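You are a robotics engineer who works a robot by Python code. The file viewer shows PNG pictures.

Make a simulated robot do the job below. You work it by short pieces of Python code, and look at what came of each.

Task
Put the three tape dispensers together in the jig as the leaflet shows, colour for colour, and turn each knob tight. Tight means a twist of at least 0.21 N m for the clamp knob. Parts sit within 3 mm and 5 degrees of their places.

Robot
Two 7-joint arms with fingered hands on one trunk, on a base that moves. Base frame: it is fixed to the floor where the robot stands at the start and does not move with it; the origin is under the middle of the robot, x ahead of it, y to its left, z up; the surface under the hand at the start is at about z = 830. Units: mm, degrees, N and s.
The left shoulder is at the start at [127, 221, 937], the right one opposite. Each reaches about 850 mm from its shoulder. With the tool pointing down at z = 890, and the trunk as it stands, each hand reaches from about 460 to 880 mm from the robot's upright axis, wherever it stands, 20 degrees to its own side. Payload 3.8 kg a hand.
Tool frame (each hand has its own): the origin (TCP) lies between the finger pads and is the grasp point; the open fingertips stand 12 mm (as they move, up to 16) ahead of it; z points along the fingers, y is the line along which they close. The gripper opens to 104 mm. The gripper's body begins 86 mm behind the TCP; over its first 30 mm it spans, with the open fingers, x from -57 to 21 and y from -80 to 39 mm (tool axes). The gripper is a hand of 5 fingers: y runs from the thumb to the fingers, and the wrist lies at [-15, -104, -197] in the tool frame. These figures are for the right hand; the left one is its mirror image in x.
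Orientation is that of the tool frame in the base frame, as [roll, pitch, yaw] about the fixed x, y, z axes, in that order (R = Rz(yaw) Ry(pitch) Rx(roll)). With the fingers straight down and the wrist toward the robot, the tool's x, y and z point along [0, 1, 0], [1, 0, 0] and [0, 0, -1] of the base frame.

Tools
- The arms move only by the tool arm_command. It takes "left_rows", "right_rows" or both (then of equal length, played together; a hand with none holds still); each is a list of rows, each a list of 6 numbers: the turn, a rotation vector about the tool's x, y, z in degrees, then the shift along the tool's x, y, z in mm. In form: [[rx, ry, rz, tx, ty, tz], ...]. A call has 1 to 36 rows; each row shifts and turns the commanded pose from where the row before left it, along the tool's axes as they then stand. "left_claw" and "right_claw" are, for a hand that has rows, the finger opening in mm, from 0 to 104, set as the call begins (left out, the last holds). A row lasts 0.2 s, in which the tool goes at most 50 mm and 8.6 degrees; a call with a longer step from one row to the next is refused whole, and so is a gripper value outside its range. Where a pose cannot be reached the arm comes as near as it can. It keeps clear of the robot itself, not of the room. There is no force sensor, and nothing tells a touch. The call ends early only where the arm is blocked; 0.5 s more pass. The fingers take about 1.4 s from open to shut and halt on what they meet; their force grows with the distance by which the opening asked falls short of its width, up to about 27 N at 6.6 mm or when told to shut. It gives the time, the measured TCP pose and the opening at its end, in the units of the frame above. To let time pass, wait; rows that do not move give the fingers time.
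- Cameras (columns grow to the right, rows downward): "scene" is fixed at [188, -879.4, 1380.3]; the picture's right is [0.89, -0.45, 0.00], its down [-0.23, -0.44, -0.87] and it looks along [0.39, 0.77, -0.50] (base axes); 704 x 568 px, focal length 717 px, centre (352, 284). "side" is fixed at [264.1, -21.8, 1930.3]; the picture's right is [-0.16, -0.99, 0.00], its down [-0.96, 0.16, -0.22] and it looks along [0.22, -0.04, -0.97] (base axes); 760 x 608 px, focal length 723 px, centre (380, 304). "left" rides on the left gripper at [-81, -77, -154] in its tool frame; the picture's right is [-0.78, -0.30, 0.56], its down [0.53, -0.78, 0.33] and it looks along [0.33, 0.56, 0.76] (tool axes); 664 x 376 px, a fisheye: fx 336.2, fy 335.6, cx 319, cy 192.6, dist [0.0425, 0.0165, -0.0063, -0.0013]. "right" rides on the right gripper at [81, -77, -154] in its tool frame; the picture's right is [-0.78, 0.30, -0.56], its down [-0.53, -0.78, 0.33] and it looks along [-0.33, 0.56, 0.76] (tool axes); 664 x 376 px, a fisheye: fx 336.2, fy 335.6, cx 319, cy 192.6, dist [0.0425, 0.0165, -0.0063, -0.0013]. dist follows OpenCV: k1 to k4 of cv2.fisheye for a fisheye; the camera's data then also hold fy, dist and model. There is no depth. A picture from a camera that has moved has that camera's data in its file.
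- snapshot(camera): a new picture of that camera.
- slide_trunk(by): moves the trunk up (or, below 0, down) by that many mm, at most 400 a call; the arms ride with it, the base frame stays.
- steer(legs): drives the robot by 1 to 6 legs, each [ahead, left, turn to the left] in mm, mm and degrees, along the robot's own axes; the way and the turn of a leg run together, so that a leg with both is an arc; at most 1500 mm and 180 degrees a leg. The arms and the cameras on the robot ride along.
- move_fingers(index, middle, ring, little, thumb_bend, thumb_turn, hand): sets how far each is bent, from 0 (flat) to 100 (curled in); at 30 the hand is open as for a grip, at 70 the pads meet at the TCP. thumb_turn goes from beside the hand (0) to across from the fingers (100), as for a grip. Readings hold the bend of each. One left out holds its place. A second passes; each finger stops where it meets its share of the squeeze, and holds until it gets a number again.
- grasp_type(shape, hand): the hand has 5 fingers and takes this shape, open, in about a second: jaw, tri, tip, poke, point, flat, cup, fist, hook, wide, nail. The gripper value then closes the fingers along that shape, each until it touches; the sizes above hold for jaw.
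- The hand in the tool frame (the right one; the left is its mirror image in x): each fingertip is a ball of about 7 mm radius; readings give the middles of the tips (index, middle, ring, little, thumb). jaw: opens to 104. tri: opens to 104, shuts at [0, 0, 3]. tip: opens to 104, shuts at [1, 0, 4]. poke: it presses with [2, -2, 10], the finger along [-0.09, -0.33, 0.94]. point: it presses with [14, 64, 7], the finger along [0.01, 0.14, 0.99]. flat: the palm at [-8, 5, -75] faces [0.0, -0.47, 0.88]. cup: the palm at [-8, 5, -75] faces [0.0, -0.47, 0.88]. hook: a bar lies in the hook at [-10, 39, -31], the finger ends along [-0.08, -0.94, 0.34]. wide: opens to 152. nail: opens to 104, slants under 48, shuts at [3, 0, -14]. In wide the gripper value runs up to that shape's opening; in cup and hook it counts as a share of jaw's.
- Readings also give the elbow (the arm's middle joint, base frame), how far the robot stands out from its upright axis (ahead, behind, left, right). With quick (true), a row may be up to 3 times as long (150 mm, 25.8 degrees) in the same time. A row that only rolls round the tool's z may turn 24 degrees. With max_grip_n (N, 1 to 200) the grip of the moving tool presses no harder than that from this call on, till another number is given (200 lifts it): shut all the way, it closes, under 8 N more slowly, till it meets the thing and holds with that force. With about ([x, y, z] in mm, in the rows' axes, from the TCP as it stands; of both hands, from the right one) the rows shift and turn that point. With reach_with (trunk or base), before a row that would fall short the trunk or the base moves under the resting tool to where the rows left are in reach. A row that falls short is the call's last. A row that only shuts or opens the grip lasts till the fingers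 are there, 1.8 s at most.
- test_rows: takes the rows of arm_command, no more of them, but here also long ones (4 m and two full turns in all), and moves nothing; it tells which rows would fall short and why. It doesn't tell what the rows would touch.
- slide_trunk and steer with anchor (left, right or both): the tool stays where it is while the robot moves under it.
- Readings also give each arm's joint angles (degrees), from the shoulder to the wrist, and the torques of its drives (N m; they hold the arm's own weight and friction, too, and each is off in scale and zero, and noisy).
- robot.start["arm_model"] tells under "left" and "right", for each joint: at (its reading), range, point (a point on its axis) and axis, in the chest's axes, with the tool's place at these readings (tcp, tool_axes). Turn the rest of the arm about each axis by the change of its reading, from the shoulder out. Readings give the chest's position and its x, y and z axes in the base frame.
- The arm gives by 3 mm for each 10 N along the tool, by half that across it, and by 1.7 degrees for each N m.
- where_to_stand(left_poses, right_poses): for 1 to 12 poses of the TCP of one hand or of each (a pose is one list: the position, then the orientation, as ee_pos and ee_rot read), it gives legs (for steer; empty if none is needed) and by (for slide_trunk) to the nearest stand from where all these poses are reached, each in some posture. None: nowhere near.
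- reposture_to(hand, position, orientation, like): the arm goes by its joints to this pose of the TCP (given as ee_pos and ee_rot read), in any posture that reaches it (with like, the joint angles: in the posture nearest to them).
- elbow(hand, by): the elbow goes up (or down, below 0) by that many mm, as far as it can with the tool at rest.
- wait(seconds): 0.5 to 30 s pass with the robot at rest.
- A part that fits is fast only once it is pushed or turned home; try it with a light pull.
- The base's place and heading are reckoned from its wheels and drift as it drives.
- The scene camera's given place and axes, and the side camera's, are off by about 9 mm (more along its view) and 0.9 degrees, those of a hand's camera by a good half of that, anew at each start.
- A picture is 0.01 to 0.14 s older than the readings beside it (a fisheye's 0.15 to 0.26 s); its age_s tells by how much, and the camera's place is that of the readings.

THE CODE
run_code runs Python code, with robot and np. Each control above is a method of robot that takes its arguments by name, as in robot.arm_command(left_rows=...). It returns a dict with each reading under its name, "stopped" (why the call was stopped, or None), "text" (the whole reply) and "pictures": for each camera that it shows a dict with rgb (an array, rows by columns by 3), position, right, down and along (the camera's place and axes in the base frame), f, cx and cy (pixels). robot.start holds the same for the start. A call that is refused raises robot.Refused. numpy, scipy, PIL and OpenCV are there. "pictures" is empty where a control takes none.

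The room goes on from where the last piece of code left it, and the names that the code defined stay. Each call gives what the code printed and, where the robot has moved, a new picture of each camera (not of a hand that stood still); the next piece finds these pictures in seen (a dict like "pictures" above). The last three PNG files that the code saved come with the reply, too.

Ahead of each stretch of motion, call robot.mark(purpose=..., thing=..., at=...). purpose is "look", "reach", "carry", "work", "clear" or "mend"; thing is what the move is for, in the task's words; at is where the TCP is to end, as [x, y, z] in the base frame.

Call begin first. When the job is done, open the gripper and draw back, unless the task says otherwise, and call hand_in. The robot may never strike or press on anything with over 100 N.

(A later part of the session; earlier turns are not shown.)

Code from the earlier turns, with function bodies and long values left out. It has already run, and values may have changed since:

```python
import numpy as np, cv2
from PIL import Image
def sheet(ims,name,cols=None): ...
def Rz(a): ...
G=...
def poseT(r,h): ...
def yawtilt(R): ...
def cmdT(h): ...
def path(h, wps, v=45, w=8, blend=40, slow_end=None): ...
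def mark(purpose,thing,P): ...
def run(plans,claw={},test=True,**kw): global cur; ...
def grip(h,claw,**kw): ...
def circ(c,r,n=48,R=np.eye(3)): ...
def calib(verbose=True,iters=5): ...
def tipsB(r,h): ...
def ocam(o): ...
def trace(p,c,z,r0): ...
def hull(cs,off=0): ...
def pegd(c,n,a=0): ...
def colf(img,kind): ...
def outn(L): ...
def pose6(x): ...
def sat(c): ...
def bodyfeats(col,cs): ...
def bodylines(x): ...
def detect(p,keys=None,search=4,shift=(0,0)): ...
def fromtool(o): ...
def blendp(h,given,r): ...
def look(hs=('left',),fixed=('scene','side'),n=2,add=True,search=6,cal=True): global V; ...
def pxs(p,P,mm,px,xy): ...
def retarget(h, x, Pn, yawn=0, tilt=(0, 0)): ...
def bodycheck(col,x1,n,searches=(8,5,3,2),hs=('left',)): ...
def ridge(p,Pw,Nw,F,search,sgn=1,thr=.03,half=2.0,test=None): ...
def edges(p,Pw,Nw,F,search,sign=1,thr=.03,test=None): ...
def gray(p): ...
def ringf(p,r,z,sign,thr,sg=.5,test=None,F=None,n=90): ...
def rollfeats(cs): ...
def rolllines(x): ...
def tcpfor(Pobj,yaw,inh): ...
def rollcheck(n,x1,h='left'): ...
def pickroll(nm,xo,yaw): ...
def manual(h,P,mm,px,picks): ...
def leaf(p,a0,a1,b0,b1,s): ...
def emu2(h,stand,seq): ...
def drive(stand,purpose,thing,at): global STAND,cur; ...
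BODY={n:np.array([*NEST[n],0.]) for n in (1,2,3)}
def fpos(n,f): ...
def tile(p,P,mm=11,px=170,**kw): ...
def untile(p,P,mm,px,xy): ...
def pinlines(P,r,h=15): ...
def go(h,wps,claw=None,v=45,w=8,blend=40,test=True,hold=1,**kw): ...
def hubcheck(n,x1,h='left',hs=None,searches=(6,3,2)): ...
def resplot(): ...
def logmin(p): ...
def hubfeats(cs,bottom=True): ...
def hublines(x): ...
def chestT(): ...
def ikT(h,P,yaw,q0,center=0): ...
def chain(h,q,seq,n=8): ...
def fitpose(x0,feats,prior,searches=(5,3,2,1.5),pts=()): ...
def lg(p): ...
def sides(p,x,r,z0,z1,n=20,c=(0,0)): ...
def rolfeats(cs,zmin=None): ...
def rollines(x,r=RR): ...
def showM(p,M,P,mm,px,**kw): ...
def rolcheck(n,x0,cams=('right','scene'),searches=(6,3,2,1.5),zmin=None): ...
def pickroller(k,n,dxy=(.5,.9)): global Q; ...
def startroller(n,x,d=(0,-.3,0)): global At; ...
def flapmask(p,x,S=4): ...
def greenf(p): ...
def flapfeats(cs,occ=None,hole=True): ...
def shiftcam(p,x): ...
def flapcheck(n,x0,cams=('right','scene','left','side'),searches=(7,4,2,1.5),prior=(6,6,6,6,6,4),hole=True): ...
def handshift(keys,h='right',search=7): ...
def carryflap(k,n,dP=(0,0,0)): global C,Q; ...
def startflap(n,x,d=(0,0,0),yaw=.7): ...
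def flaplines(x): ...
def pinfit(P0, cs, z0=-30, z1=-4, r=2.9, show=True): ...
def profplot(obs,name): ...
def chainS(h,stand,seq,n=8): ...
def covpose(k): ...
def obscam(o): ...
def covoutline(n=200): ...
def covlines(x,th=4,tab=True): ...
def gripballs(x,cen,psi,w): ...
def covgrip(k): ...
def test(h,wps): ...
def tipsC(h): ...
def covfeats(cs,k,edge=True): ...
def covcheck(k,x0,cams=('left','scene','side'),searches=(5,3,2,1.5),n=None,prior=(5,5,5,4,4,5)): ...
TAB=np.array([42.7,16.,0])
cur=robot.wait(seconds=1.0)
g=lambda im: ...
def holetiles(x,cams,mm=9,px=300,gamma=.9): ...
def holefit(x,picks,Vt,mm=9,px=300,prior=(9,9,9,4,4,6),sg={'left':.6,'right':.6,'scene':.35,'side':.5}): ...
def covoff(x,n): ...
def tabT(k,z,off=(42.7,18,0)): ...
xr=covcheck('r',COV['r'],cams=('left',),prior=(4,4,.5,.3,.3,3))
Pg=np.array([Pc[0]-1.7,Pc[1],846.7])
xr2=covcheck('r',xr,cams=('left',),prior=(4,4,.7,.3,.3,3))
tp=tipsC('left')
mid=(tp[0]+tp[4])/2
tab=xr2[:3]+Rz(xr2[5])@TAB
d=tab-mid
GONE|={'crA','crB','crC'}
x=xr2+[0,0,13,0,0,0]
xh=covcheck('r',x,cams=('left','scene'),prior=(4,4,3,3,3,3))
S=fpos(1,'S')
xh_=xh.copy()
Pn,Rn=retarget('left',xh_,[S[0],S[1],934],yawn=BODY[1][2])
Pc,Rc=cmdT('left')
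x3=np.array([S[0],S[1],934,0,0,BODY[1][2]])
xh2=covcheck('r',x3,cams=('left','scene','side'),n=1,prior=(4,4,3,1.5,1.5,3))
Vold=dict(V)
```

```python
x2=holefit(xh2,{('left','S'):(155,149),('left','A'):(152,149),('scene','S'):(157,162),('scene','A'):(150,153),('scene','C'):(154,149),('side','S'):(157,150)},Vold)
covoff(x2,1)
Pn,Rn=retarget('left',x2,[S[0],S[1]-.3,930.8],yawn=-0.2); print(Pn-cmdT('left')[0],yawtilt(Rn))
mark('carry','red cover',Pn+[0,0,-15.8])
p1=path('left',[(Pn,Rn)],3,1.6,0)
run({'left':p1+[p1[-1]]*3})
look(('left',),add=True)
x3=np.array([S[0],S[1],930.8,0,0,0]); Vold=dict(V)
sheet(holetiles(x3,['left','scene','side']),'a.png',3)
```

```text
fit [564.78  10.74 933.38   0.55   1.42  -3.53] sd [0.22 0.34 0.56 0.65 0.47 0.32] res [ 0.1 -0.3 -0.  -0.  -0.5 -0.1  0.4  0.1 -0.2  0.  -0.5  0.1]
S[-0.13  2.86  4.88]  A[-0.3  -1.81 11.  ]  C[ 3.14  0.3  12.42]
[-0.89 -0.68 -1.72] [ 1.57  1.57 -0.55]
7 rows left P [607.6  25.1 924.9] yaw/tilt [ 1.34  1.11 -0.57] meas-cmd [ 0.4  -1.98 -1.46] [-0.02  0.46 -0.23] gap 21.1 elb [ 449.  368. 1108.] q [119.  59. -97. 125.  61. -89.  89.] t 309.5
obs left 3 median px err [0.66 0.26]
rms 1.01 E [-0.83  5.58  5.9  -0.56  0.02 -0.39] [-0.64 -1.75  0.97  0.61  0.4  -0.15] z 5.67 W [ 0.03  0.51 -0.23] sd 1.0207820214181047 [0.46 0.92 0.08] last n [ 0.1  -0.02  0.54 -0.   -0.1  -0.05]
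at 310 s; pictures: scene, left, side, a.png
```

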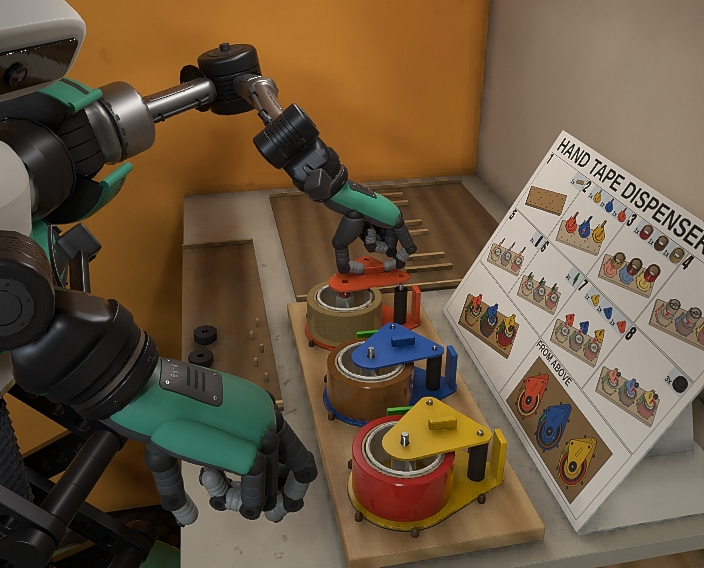

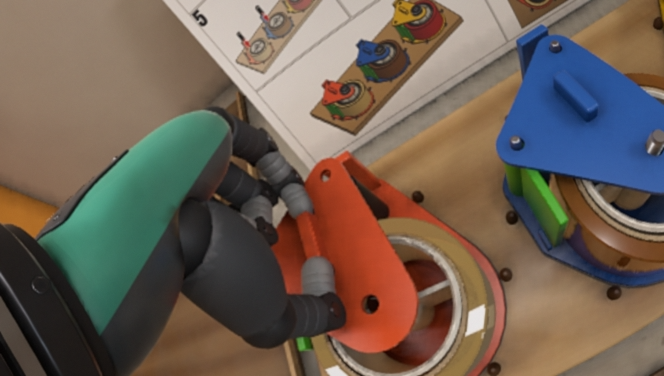

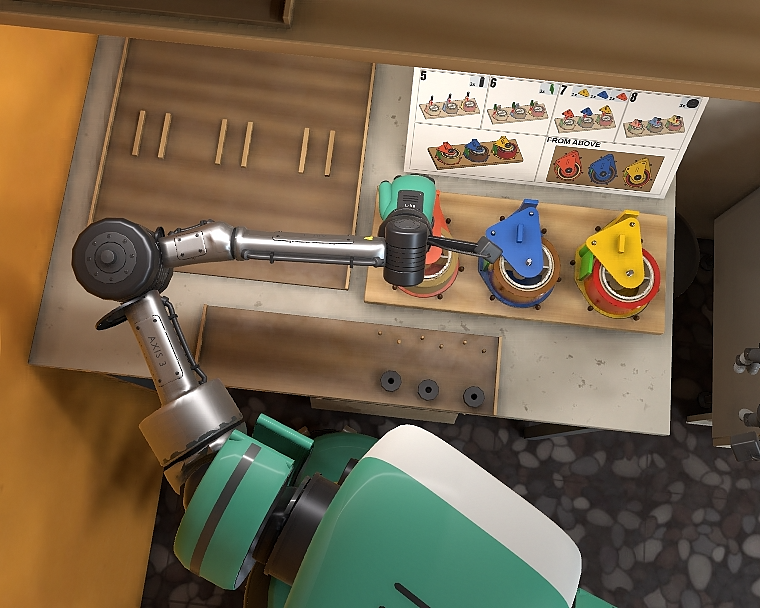

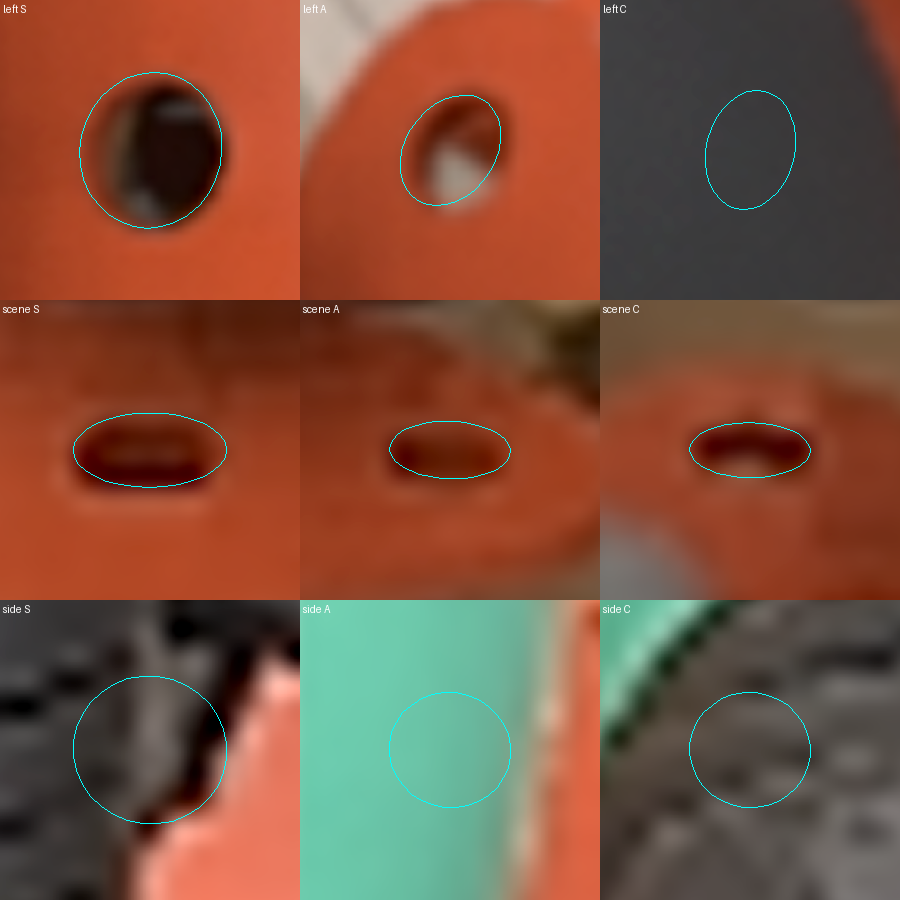

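```python
Pc,Rc=cmdT('left'); Pn=Pc+[.35,.25,0]
run({'left':[(Pn+[0,0,-dz],Rc) for dz in (1.2,3.2,5.4,7.5)]})
dz=(poseT(cur,'left')[0]-cmdT('left')[0])[2]; print(dz,cur['left_joint torques'])
if dz<0.3:
    run({'left':[(Pn+[0,0,-dz],Rc) for dz in (9,11,13,14.7,15.8,15.8,15.8)]}); print(cur['left_joint torques'])
look(('left',),add=False)
x3=np.array([S[0],S[1],915,0,0,0])
sheet(holetiles(x3,['left','scene','side']),'a.png',3)
P,R=pose6(x3)
sheet([tile(V[c],P+R@[33,15,0],72,700,lines=covlines(x3,0),gamma=.7) for c in ('left','scene')],'b.png',2)
```

```text
4 rows left P [609.   25.  916.9] yaw/tilt [ 1.25  1.11 -0.58] meas-cmd [ 1.41 -2.27 -1.96] [-0.02  0.46 -0.33] gap 21.1 elb [ 452.  367. 1109.] q [118.  59. -98. 125.  60. -88.  89.] t 310.6
-1.9631432318386715 [12.88, -0.73, 6.12, -0.6, -0.98, 0.06, -0.04]
7 rows left P [608.1  25.4 908.3] yaw/tilt [ 1.35  1.11 -0.57] meas-cmd [ 0.47 -1.91 -2.26] [-0.02  0.46 -0.23] gap 21.1 elb [ 455.  366. 1101.] q [117.  59. -98. 126.  59. -88.  90.] t 312.3
[13.32, 0.13, 6.07, -0.45, -0.83, -0.01, -0.11]
at 312 s; pictures: scene, left, side, a.png, b.png
```

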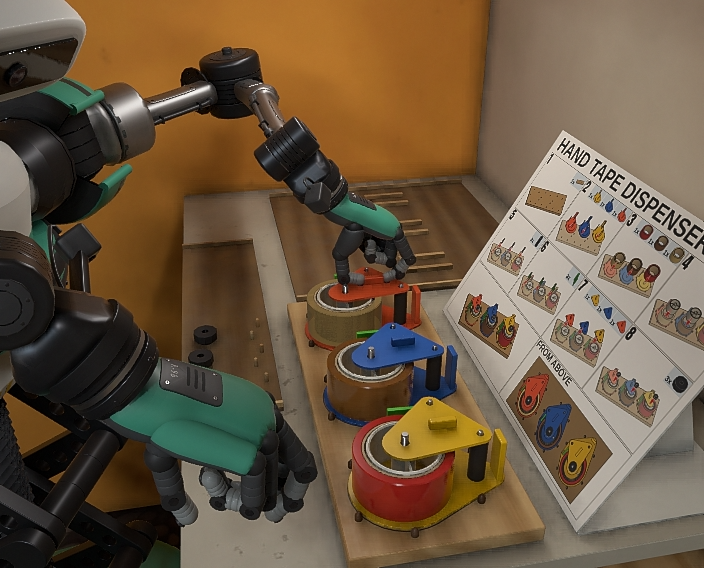

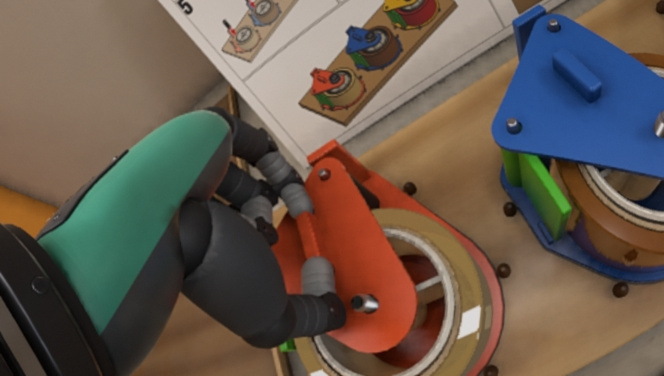

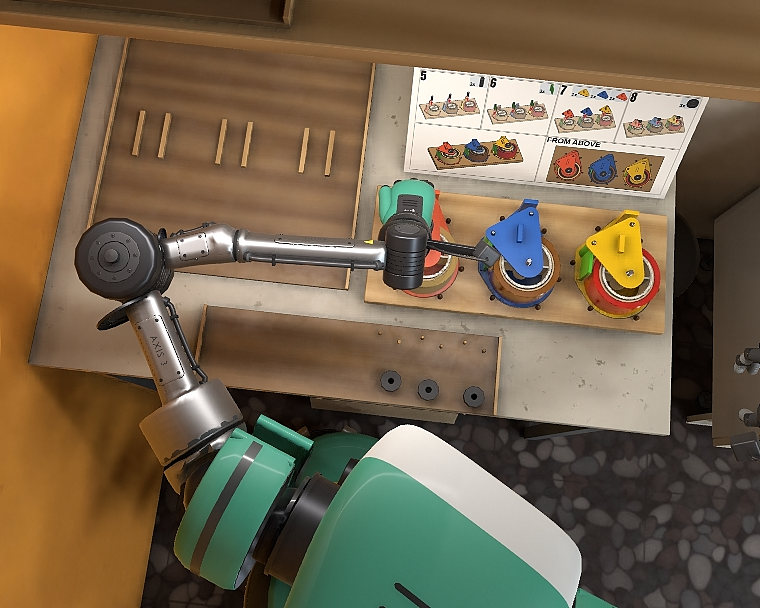

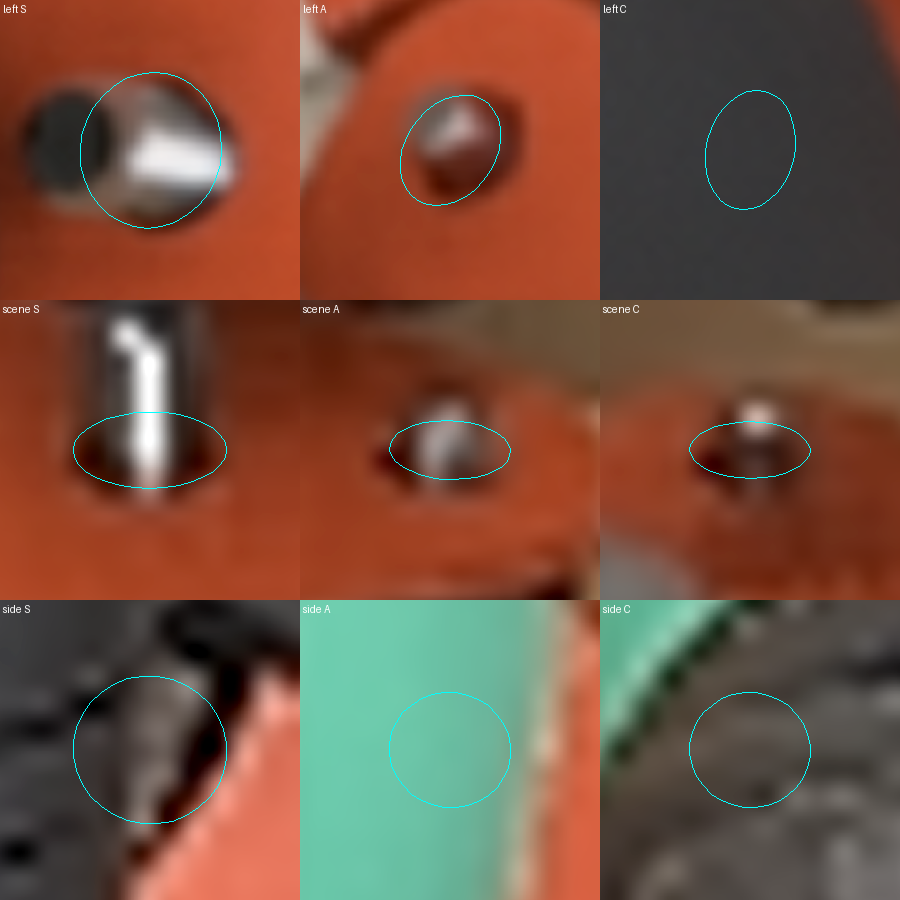

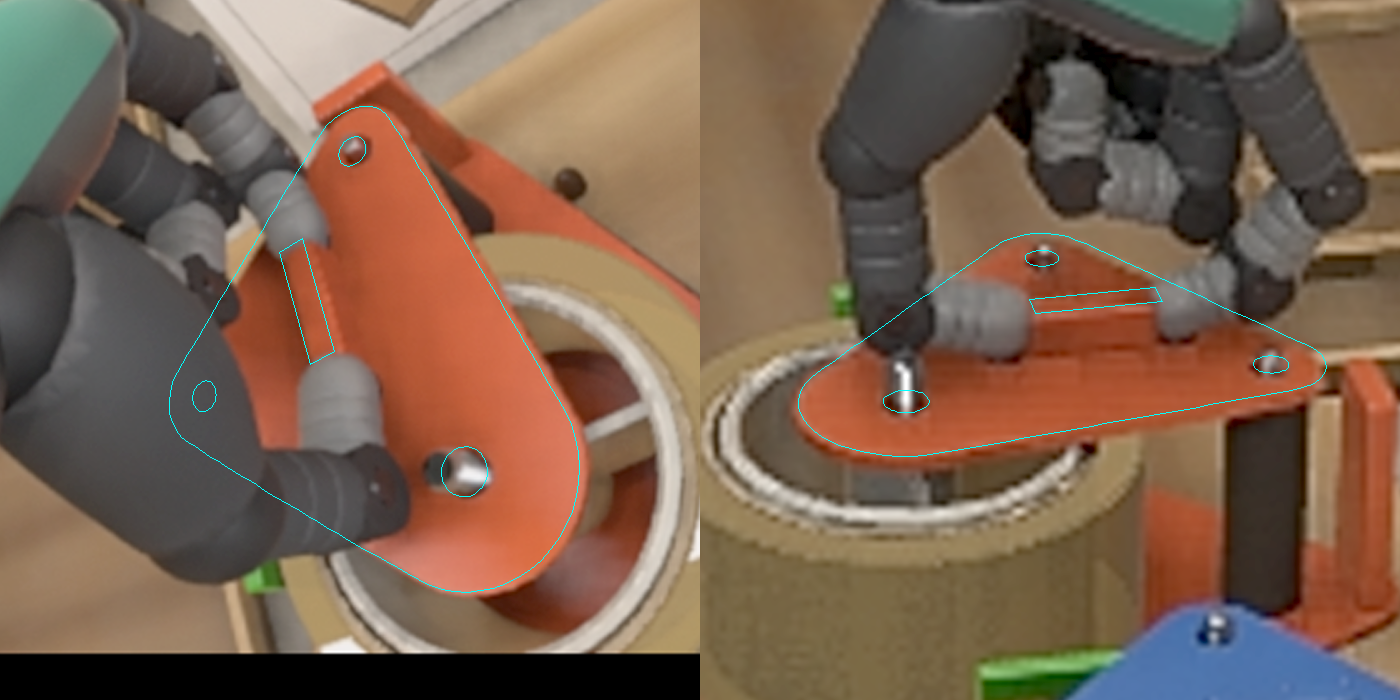

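```python
print(cur['text'][-1800:])
st=(58,27,-20.5)
for n,K in ((3,'K3'),(2,'K2'),(1,'K1')):
    k=G['X'][K]; S=fpos(n,'S'); print('nest',n)
    chainS('right',st,[([k[0],k[1],900],90),([k[0],k[1],857],90),([k[0],k[1],960],90),([S[0],S[1],935],90),([S[0],S[1],935],130),([S[0],S[1],935],170),([S[0],S[1],935],90),([S[0],S[1],935],0),([S[0],S[1],935],-40),([S[0],S[1],935],-70),([S[0],S[1],935],-100)])
chainS('left',st,[([608,25,965],0),([600,300,990],-55)])
```

```text
time_s: 312.3
left_ee_pos: [592.5, -138.9, 902.6]
left_ee_rot: [178.9, 0.6, 75.8]
left_finger_gap: 21.1
left_shape: nail
left_bend: [72.0, 100.0, 100.0, 100.0, 50.0, 100.0]
left_fingertips: [[-2.9, 16.9, -13.3], [8.7, -3.0, -59.0], [25.3, -4.2, -64.9], [36.8, -6.0, -70.9], [-0.8, -21.3, -14.5]]
left_joint angles: [116.7, 58.7, -98.2, 125.6, 59.0, -87.5, 90.2]
left_joint torques: [13.32, 0.13, 6.07, -0.45, -0.83, -0.01, -0.11]
left_elbow: [536.8, 228.6, 1101.0]
right_ee_pos: [272.2, -512.5, 993.7]
right_ee_rot: [179.8, -0.2, 73.3]
right_finger_gap: 44.6
right_shape: tri
right_bend: [53.0, 52.0, 95.0, 96.0, 55.0, 100.0]
right_fingertips: [[8.7, 29.2, 4.3], [-8.1, 29.4, 3.8], [-25.6, -6.6, -55.1], [-36.5, -8.3, -62.0], [0.0, -31.4, 2.9]]
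right_joint angles: [97.3, 86.4, -61.1, 121.5, 91.2, -73.6, 17.1]
right_joint torques: [8.21, 1.14, 7.3, -1.0, -0.21, 0.62, -0.03]
right_elbow: [-141.0, -470.5, 1075.5]
left joints allow a turn about the tool's z of: [240.0, -110.0]
trunk travel left (down, up): [-153.0, 304.0]
robot x, y, heading: [62.2, 12.5, -36.6]
stands out: [574.0, 362.0, 521.0, 578.0]
chest position: [94.4, -11.1, 1076.4]
chest axes: [[0.7818, -0.577, -0.2364], [0.5938, 0.8046, 0.0001], [0.1902, -0.1404, 0.9717]]
nest 3
   [np.float64(367.7815198735121), np.float64(-87.2405490834988), 900] 90 q [ 90.  44. -72. 127. 105. -70. -30.] e 0.0 elb [ 201. -458. 1028.]
   [np.float64(367.7815198735121), np.float64(-87.2405490834988), 857] 90 q [ 86.  45. -76. 128. 100. -67. -33.] e 0.1 elb [ 194. -458. 1010.]
   [np.float64(367.7815198735121), np.float64(-87.2405490834988), 960] 90 q [ 96.  42. -67. 125. 113. -75. -27.] e 0.0 elb [ 213. -454. 1053.]
   [np.float64(564.8448869563385), np.float64(-291.2191069556244), 935] 90 q [ 98.  31. -68.  63. 113. -96. -74.] e 0.0 elb [ 260. -417. 1057.]
   [np.float64(564.8448869563385), np.float64(-291.2191069556244), 935] 130 q [ 114.   11. -106.   33.  137. -114. -123.] e 0.1 elb [ 315. -335. 1117.]
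   [np.float64(564.8448869563385), np.float64(-291.2191069556244), 935] 170 q [ 126.   -2. -147.   36.  157. -115. -169.] e 12.3 elb [ 326. -279. 1160.]
   [np.float64(564.8448869563385), np.float64(-291.2191069556244), 935] 90 q [ 131.   25. -131.   63.  163.  -78.  -94.] e 0.0 elb [ 254. -394. 1181.]
   [np.float64(564.8448869563385), np.float64(-291.2191069556244), 935] 0 q [ 156.   31. -146.  106.  105.  -31.   40.] e 0.3 elb [ 172. -397. 1264.]
   [np.float64(564.8448869563385), np.float64(-291.2191069556244), 935] -40 q [ 158.   17. -147.  105.   97.  -49.   92.] e 0.0 elb [ 204. -335. 1291.]
   [np.float64(564.8448869563385), np.float64(-291.2191069556244), 935] -70 q [ 155.    6. -146.   95.  109.  -65.  112.] e 0.0 elb [ 239. -290. 1286.]
   [np.float64(564.8448869563385), np.float64(-291.2191069556244), 935] -100 q [ 148.   -2. -147.   79.  122.  -83.  127.] e 0.3 elb [ 274. -263. 1259.]
nest 2
   [np.float64(370.5036034198114), np.float64(-18.843096943360884), 900] 90 q [ 92.  31. -75. 125.  98. -68. -20.] e 0.0 elb [ 255. -417. 1025.]
   [np.float64(370.5036034198114), np.float64(-18.843096943360884), 857] 90 q [ 88.  32. -79. 125.  93. -65. -22.] e 0.1 elb [ 248. -418. 1006.]
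   [np.float64(370.5036034198114), np.float64(-18.843096943360884), 960] 90 q [ 97.  29. -69. 122. 106. -73. -17.] e 0.0 elb [ 265. -411. 1053.]
   [np.float64(564.9653915849915), np.float64(-141.81878350887342), 935] 90 q [ 97.  21. -69.  74. 110. -86. -57.] e 0.0 elb [ 291. -380. 1049.]
   [np.float64(564.9653915849915), np.float64(-141.81878350887342), 935] 130 q [ 101.    4.  -71.   47.  113. -111.  -98.] e 0.0 elb [ 333. -302. 1071.]
   [np.float64(564.9653915849915), np.float64(-141.81878350887342), 935] 170 q [ 125.  -16. -141.   32.  164. -115. -154.] e 7.5 elb [ 337. -208. 1152.]
   [np.float64(564.9653915849915), np.float64(-141.81878350887342), 935] 90 q [ 133.   17. -126.   74.  163.  -64.  -80.] e 0.0 elb [ 276. -353. 1199.]
   [np.float64(564.9653915849915), np.float64(-141.81878350887342), 935] 0 q [ 165.    3. -145.  108.  114.  -22.   61.] e 0.0 elb [ 209. -262. 1317.]
   [np.float64(564.9653915849915), np.float64(-141.81878350887342), 935] -40 q [ 169.  -15. -146.  101.  127.  -41.   94.] e 0.0 elb [ 215. -168. 1316.]
   [np.float64(564.9653915849915), np.float64(-141.81878350887342), 935] -70 q [ 164.  -22. -147.   87.  138.  -63.  111.] e 0.0 elb [ 241. -142. 1290.]
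   [np.float64(564.9653915849915), np.float64(-141.81878350887342), 935] -100 q [ 151.  -23. -146.   69.  141.  -87.  131.] e 0.3 elb [ 284. -154. 1249.]
nest 1
   [np.float64(377.37375840601703), np.float64(37.97447842703893), 900] 90 q [ 93.  20. -77. 119.  94. -67. -14.] e 0.1 elb [ 293. -372. 1026.]
   [np.float64(377.37375840601703), np.float64(37.97447842703893), 857] 90 q [ 89.  21. -82. 119.  89. -63. -15.] e 0.0 elb [ 287. -375. 1006.]
   [np.float64(377.37375840601703), np.float64(37.97447842703893), 960] 90 q [ 98.  18. -71. 117. 101. -72. -12.] e 0.0 elb [ 301. -366. 1055.]
   [np.float64(564.8245395114507), np.float64(7.924227834647803), 935] 90 q [ 98.   3. -72.  71. 104. -78. -45.] e 0.0 elb [ 333. -299. 1053.]
   [np.float64(564.8245395114507), np.float64(7.924227834647803), 935] 130 q [ 103.  -17.  -71.   35.  111. -105.  -92.] e 0.0 elb [ 348. -199. 1080.]
   [np.float64(564.8245395114507), np.float64(7.924227834647803), 935] 170 q [ 112.  -21.  -93.   28.  127. -109. -130.] e 46.5 elb [ 344. -174. 1111.]
   [np.float64(564.8245395114507), np.float64(7.924227834647803), 935] 90 q [114.   6. -93.  71. 128. -66. -51.] e 0.0 elb [ 327. -307. 1121.]
   [np.float64(564.8245395114507), np.float64(7.924227834647803), 935] 0 q [ 156.   -8. -126.   97.  104.  -40.   79.] e 0.1 elb [ 255. -212. 1288.]
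   [np.float64(564.8245395114507), np.float64(7.924227834647803), 935] -40 q [ 156.  -21. -125.   83.  115.  -65.  107.] e 0.0 elb [ 263. -148. 1270.]
   [np.float64(564.8245395114507), np.float64(7.924227834647803), 935] -70 q [ 133.  -23. -111.   64.  101.  -99.  128.] e 0.0 elb [ 318. -156. 1192.]
   [np.float64(564.8245395114507), np.float64(7.924227834647803), 935] -100 q [ 121.  -23. -100.   54.   95. -115.  150.] e 21.3 elb [ 335. -161. 1145.]
   [608, 25, 965] 0 q [122.  58. -94. 123.  68. -91.  84.] e 0.1 elb [ 451.  363. 1128.]
   [600, 300, 990] -55 q [127. 105. -89. 109. 110. -81. -28.] e 0.0 elb [ 268.  494. 1055.]
at 312 s; pictures: none, as the robot has not moved
```

```python
ims=[]
for c in ('scene','side'):
    for K in ('K1','K2','K3'):
        k=G['X'][K]; ims.append(tile(V[c],k-[0,0,6],28,400,lines=[circ(k,15),circ(k*[1,1,0]+[0,0,842],15)],gamma=.6))
sheet(ims,'a.png',3)
print([G['X'][K] for K in ('K1','K2','K3')])
im=Image.fromarray(V['scene']['rgb']).crop((590,325,700,440)).resize((880,920),Image.BICUBIC); im.save('b.png')
```

```text
[array([377.37,  37.97, 858.34]), array([370.5 , -18.84, 858.24]), array([367.78, -87.24, 858.15])]
at 312 s; pictures: a.png, b.png
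```

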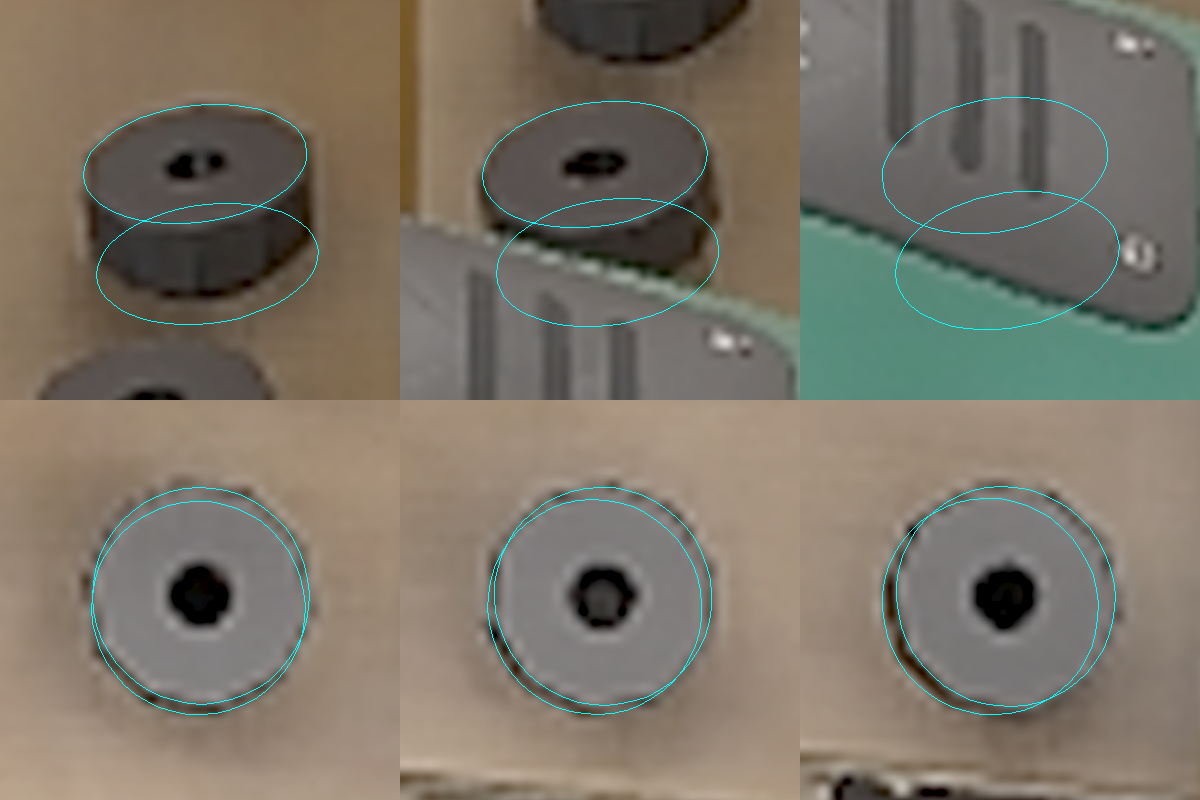

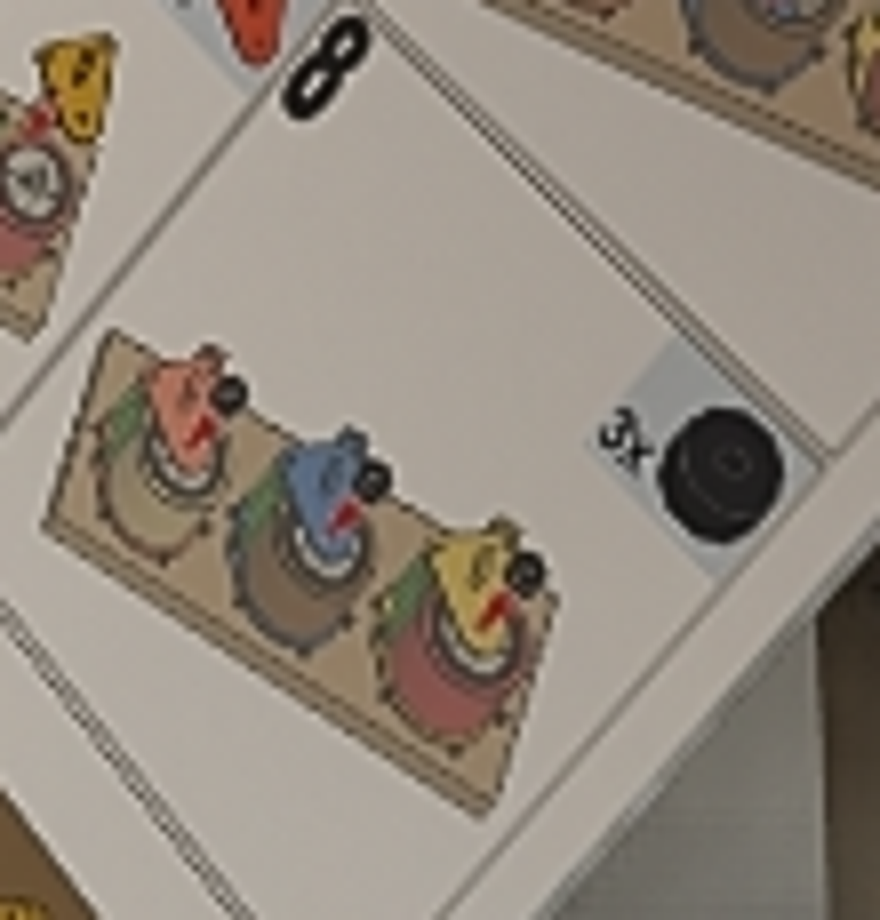

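```python
Pc,Rc=cmdT('left')
mark('clear','red cover',[620,270,990])
grip('left',38)
k=G['X']['K3']
mark('reach','clamp knob',[k[0],k[1],857])
pl=path('left',[(Pc+[0,0,55],Rc),([620,270,990],-50)],[25,40],7,30)
pr=path('right',[([385,-200,965],62),([k[0],k[1]-2,915],90),([k[0],k[1]-2,885],90)],[45,35,14],8,[80,20])
print(len(pl),len(pr))
run({'left':pl+[pl[-1]]*2,'right':pr+[pr[-1]]*2},{'right':46})
look(('right','left'))
print(tipsC('right'))
sheet([tile(V[c],k-[0,0,6],32,600,lines=[circ(k,15),circ(k,4),circ(k-[0,0,12],15)],gamma=.6) for c in ('right','scene')],'a.png',2)
```

```text
1 rows left P [608.2  25.5 908.3] yaw/tilt [ 1.35  1.11 -0.57] meas-cmd [ 0.54 -1.78 -2.26] [-0.02  0.46 -0.23] gap 40.6 elb [ 455.  366. 1101.] q [117.  59. -98. 126.  59. -88.  90.] t 313.8
tips [[-0.8, 26.3, -13.7], [8.2, -4.3, -47.6], [25.1, -5.6, -56.6], [37.4, -8.2, -63.4], [-0.9, -28.7, -15.1]] bend [65.0, 93.0, 96.0, 97.0, 42.0, 100.0]
11 16
18 rows left P [621.2 269.  988.1] yaw/tilt [-50.06  -0.31  -0.26] meas-cmd [ 1.21 -0.97 -1.93] [-0.26  0.31 -0.06] gap 38.0 elb [ 289.  488. 1053.] q [123. 101. -86. 110. 106. -77. -18.] t 318.2
right P [365.3 -90.  883.3] yaw/tilt [90.14 -0.1   0.2 ] meas-cmd [-2.44 -0.8  -1.73] [0.2  0.1  0.14] gap 44.6 elb [ 196. -456. 1012.] q [ 90.  45. -73. 127. 105. -69. -32.] t 318.2
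obs right 2 median px err [-2.62  1.13]
obs left 4 median px err [1.5  0.21]
rms 1.0 E [-0.78  5.57  5.78 -0.57  0.02 -0.4 ] [-0.53 -1.75  0.95  0.62  0.4  -0.16] z 5.63 W [ 0.21  0.91 -0.23] sd 1.0190907386973895 [0.43 0.81 0.07] last n [-0.34  0.44 -0.59 -0.06 -0.09 -0.33]
[[ 358.11  -59.4   879.85]
 [ 374.91  -59.16  880.39]
 [ 392.39  -95.43  939.13]
 [ 403.28  -97.14  946.04]
 [ 366.96 -119.98  880.95]]
at 318 s; pictures: scene, right, left, side, a.png
```

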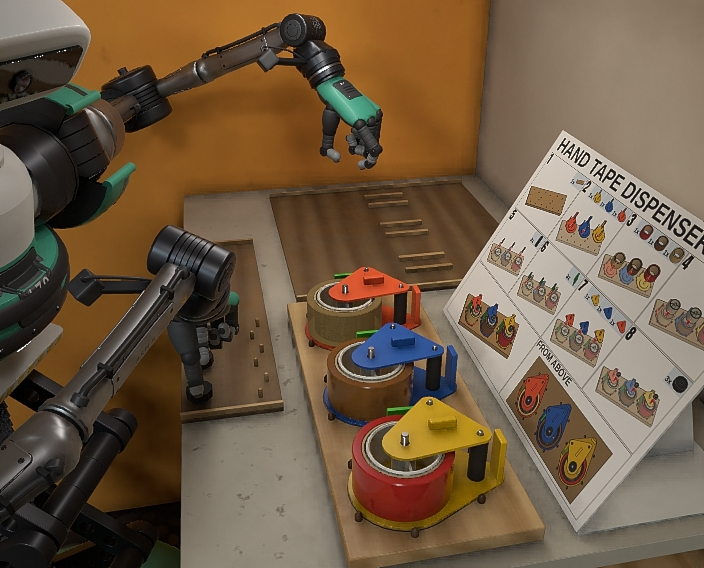

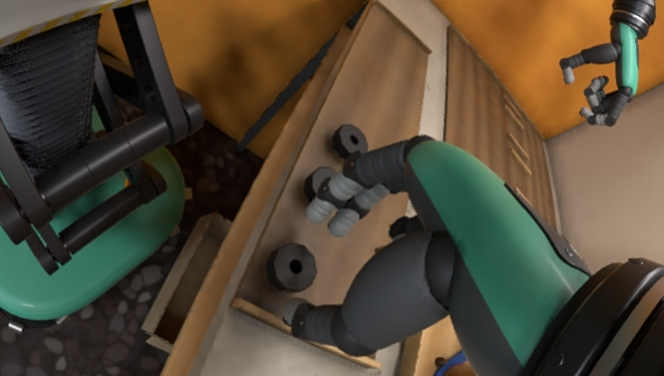

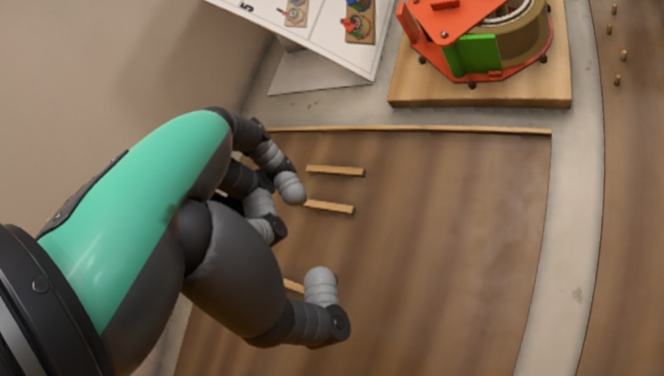

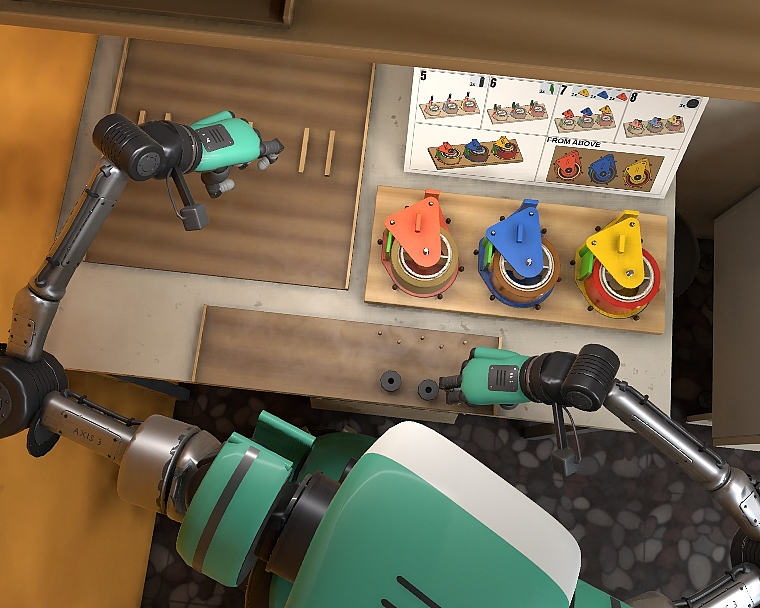

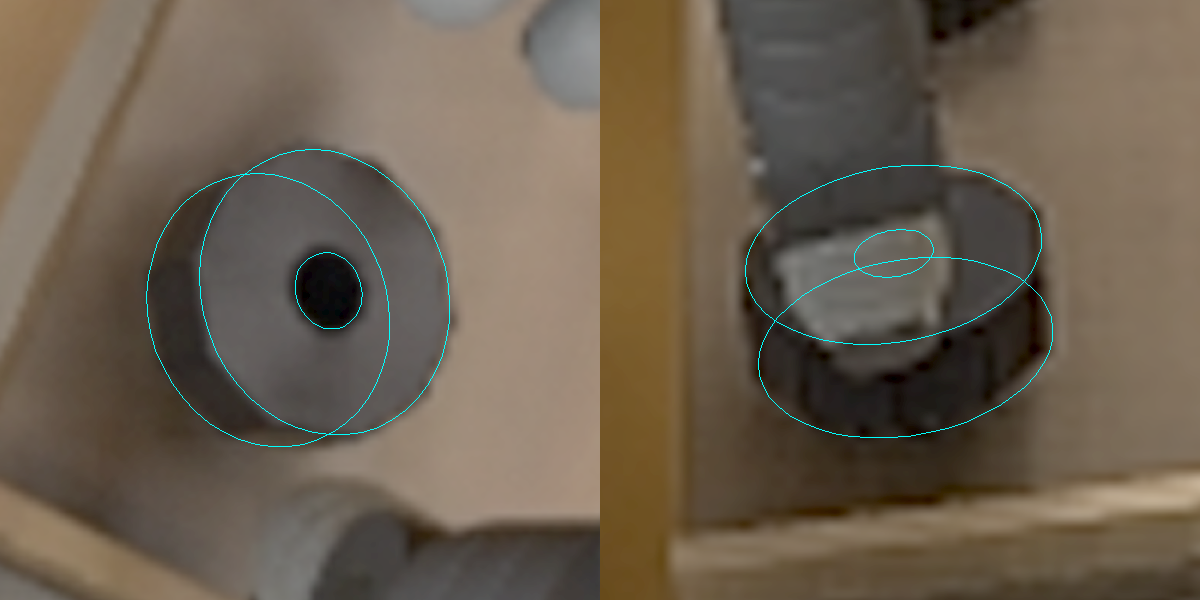

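```python
Pc,Rc=cmdT('right'); k=G['X']['K3']; print(k)
tp=tipsC('right'); mid=((tp[0]+tp[1])/2+tp[4])/2
d=k+[0,-.85,0]-mid; print(d)
Pg=np.array([Pc[0]+d[0],Pc[1]+d[1],858.2])
mark('reach','clamp knob',Pg)
go('right',[(Pg+[0,0,18],90),(Pg,90)],claw=39,v=[7,7],blend=4,hold=1)
look(('right',),add=False); print(tipsC('right'))
sheet([tile(V[c],k-[0,0,6],40,600,lines=[circ(k,15),circ(k,4),circ(k-[0,0,12],15)],gamma=.6) for c in ('right','scene')],'a.png',2)
```

```text
[367.76 -87.25 858.14]
[  1.03   1.53 -22.4 ]
6 rows right P [367.8 -87.  856.7] yaw/tilt [90.13 -0.1   0.1 ] meas-cmd [-1.21  0.38 -1.47] [0.1  0.1  0.13] gap 38.4 elb [ 194. -455. 1003.] q [ 87.  45. -76. 127. 102. -67. -33.] t 319.9
[[ 359.49  -59.6   853.19]
 [ 376.2   -60.86  852.46]
 [ 393.47  -93.62  911.78]
 [ 403.89  -94.71  917.16]
 [ 368.02 -113.58  853.79]]
at 320 s; pictures: scene, right, side, a.png
```

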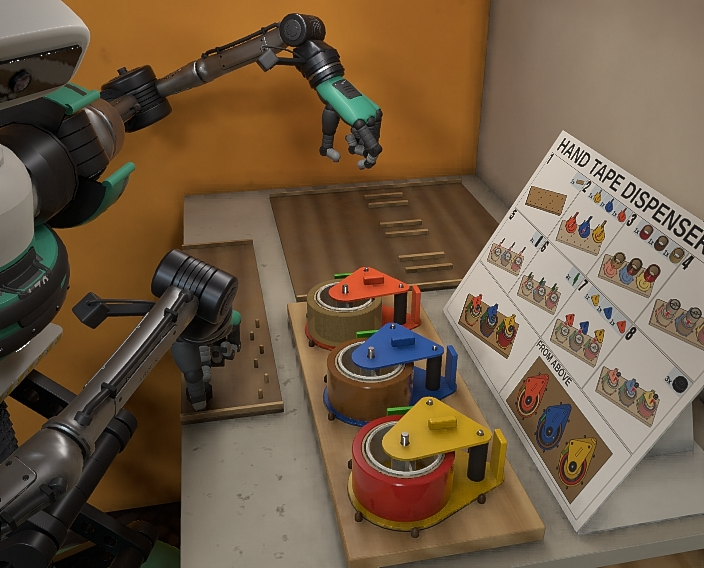

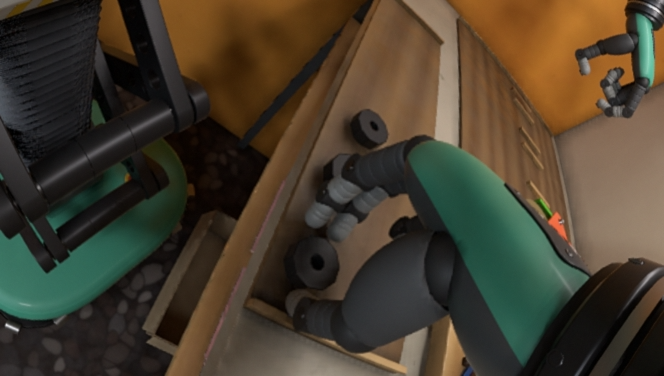

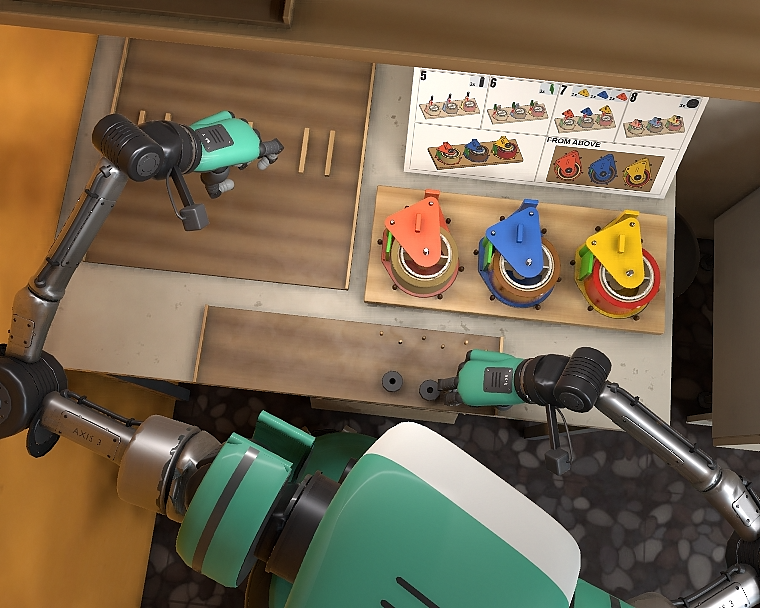

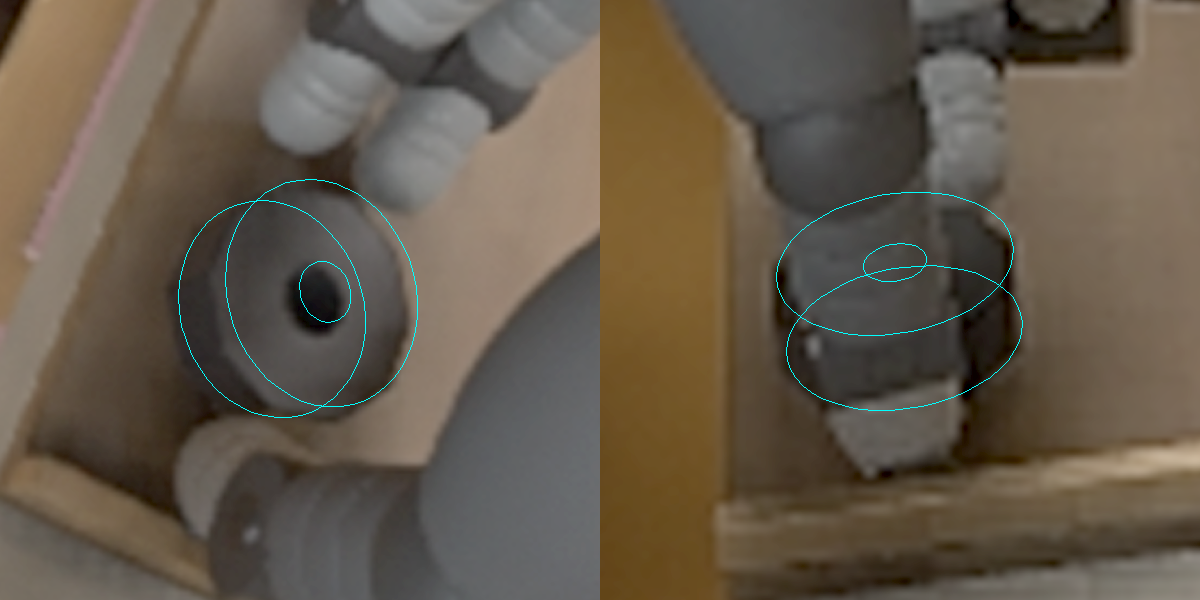

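```python
Pc,Rc=cmdT('right')
grip('right',0,max_grip_n=12)
GONE|={'K3','K2','K1'}|{k for k in G['X'] if k[0]=='t'}
mark('carry','clamp knob',[565,-291,938])
go('right',[(Pc+[0,0,25],Rc)],v=8,hold=1)
look(('right',),add=False); tp=tipsC('right'); print(tp)
def knobfeats(cs):
    def feats(x):
        out=[]; P,R=pose6(x)
        for p in cs:
            Lg=lg(p)
            out.append(ringf(p,4.0,0,1,.15,sg=.4,F=Lg,n=28))
        return out
    return feats
def knoblines(x):
    P,R=pose6(x); a=np.radians(np.arange(11)*36.); D=np.c_[15.3*np.cos(a),15.3*np.sin(a),0*a]
    return [circ(P,4,32,R),D@R.T+P,(D-[0,0,12])@R.T+P]
mid=((tp[0]+tp[1])/2+tp[4])/2; xk=np.r_[mid+[0,.85,5],0,0,0]
sheet([tile(V[c],xk[:3]-[0,0,6],32,600,lines=knoblines(xk),gamma=.6) for c in ('right','scene')],'a.png',2)
```

```text
1 rows right P [368.  -87.3 856.2] yaw/tilt [90.13 -0.1   0.2 ] meas-cmd [-1.01  0.02 -1.97] [0.2  0.1  0.13] gap 24.6 elb [ 194. -455. 1003.] q [ 87.  45. -76. 127. 102. -67. -33.] t 321.0
tips [[9.5, 19.3, 3.9], [-8.1, 20.3, 4.1], [-25.1, -7.6, -57.5], [-36.6, -7.7, -64.6], [-0.1, -19.0, 2.4]] bend [60.0, 60.0, 97.0, 98.0, 61.0, 100.0]
6 rows right P [367.5 -88.1 881.6] yaw/tilt [90.13 -0.1   0.2 ] meas-cmd [-1.43 -0.72 -1.57] [0.2  0.1  0.13] gap 23.8 elb [ 197. -457. 1016.] q [ 90.  45. -74. 127. 104. -68. -32.] t 322.7
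[[ 358.    -68.79  877.82]
 [ 376.7   -68.95  878.58]
 [ 392.38  -94.05  946.77]
 [ 405.08  -92.94  952.15]
 [ 367.69 -107.07  879.17]]
at 323 s; pictures: scene, right, side, a.png
```

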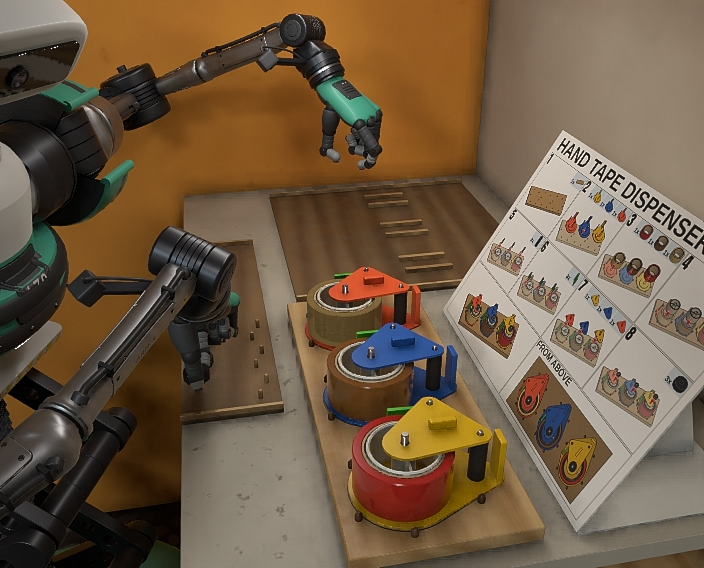

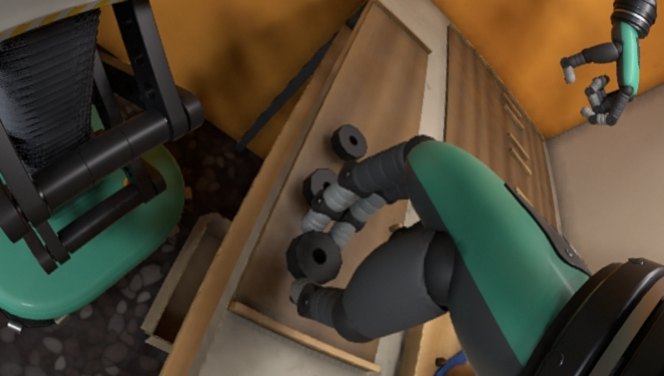

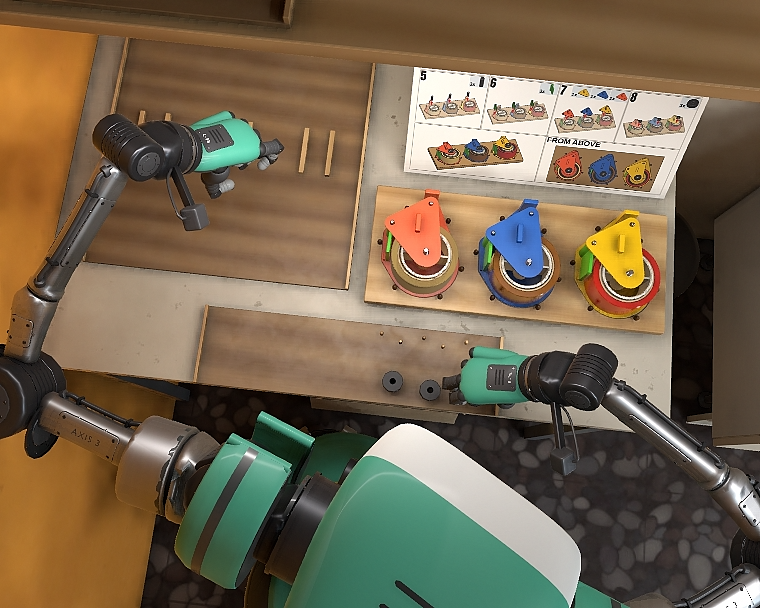

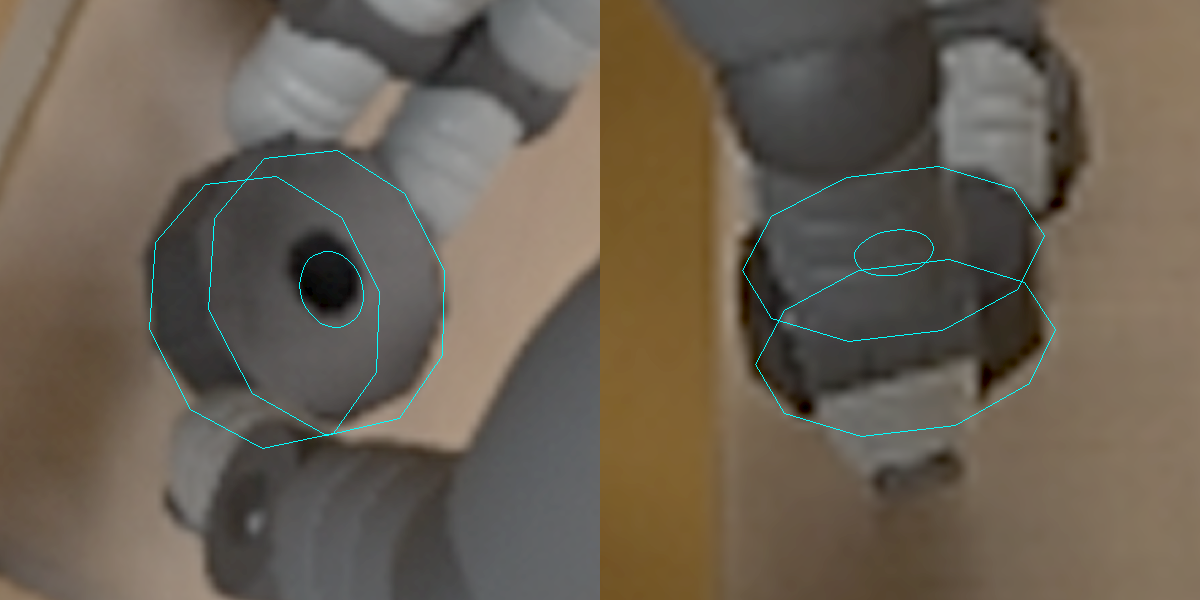

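```python
S=fpos(3,'S'); Pc,Rc=cmdT('right'); Y0=112
inh=np.array([0.3,2.3,-2.2])
Ph=tcpfor([S[0],S[1],947],Y0,inh)+[1.0,0,1.3]; print(Ph)
mark('carry','clamp knob',Ph-[0,0,10])
go('right',[(Pc+[25,-25,75],93),(Ph+[-15,15,22],Y0),(Ph,Y0)],v=[32,38,12],w=8,blend=[50,15],hold=3)
look(('right',))
xk=np.array([S[0],S[1],947,0,0,0]); Vold=dict(V)
sheet([tile(V[c],xk[:3]-[0,0,10],34,700,lines=knoblines(xk)+[circ(S,4),circ(S-[0,0,10],4.6)],gamma=.6) for c in ('right','scene')],'a.png',2)
```

```text
[ 566.98 -293.24  946.1 ]
16 rows right P [ 565.8 -294.2  945. ] yaw/tilt [111.83  -0.22   0.02] meas-cmd [-1.2  -0.99 -1.07] [ 0.02  0.22 -0.17] gap 24.7 elb [ 298. -365. 1077.] q [ 104.   18.  -71.   42.  113. -112.  -99.] t 326.0
at 326 s; pictures: scene, right, side, a.png
```

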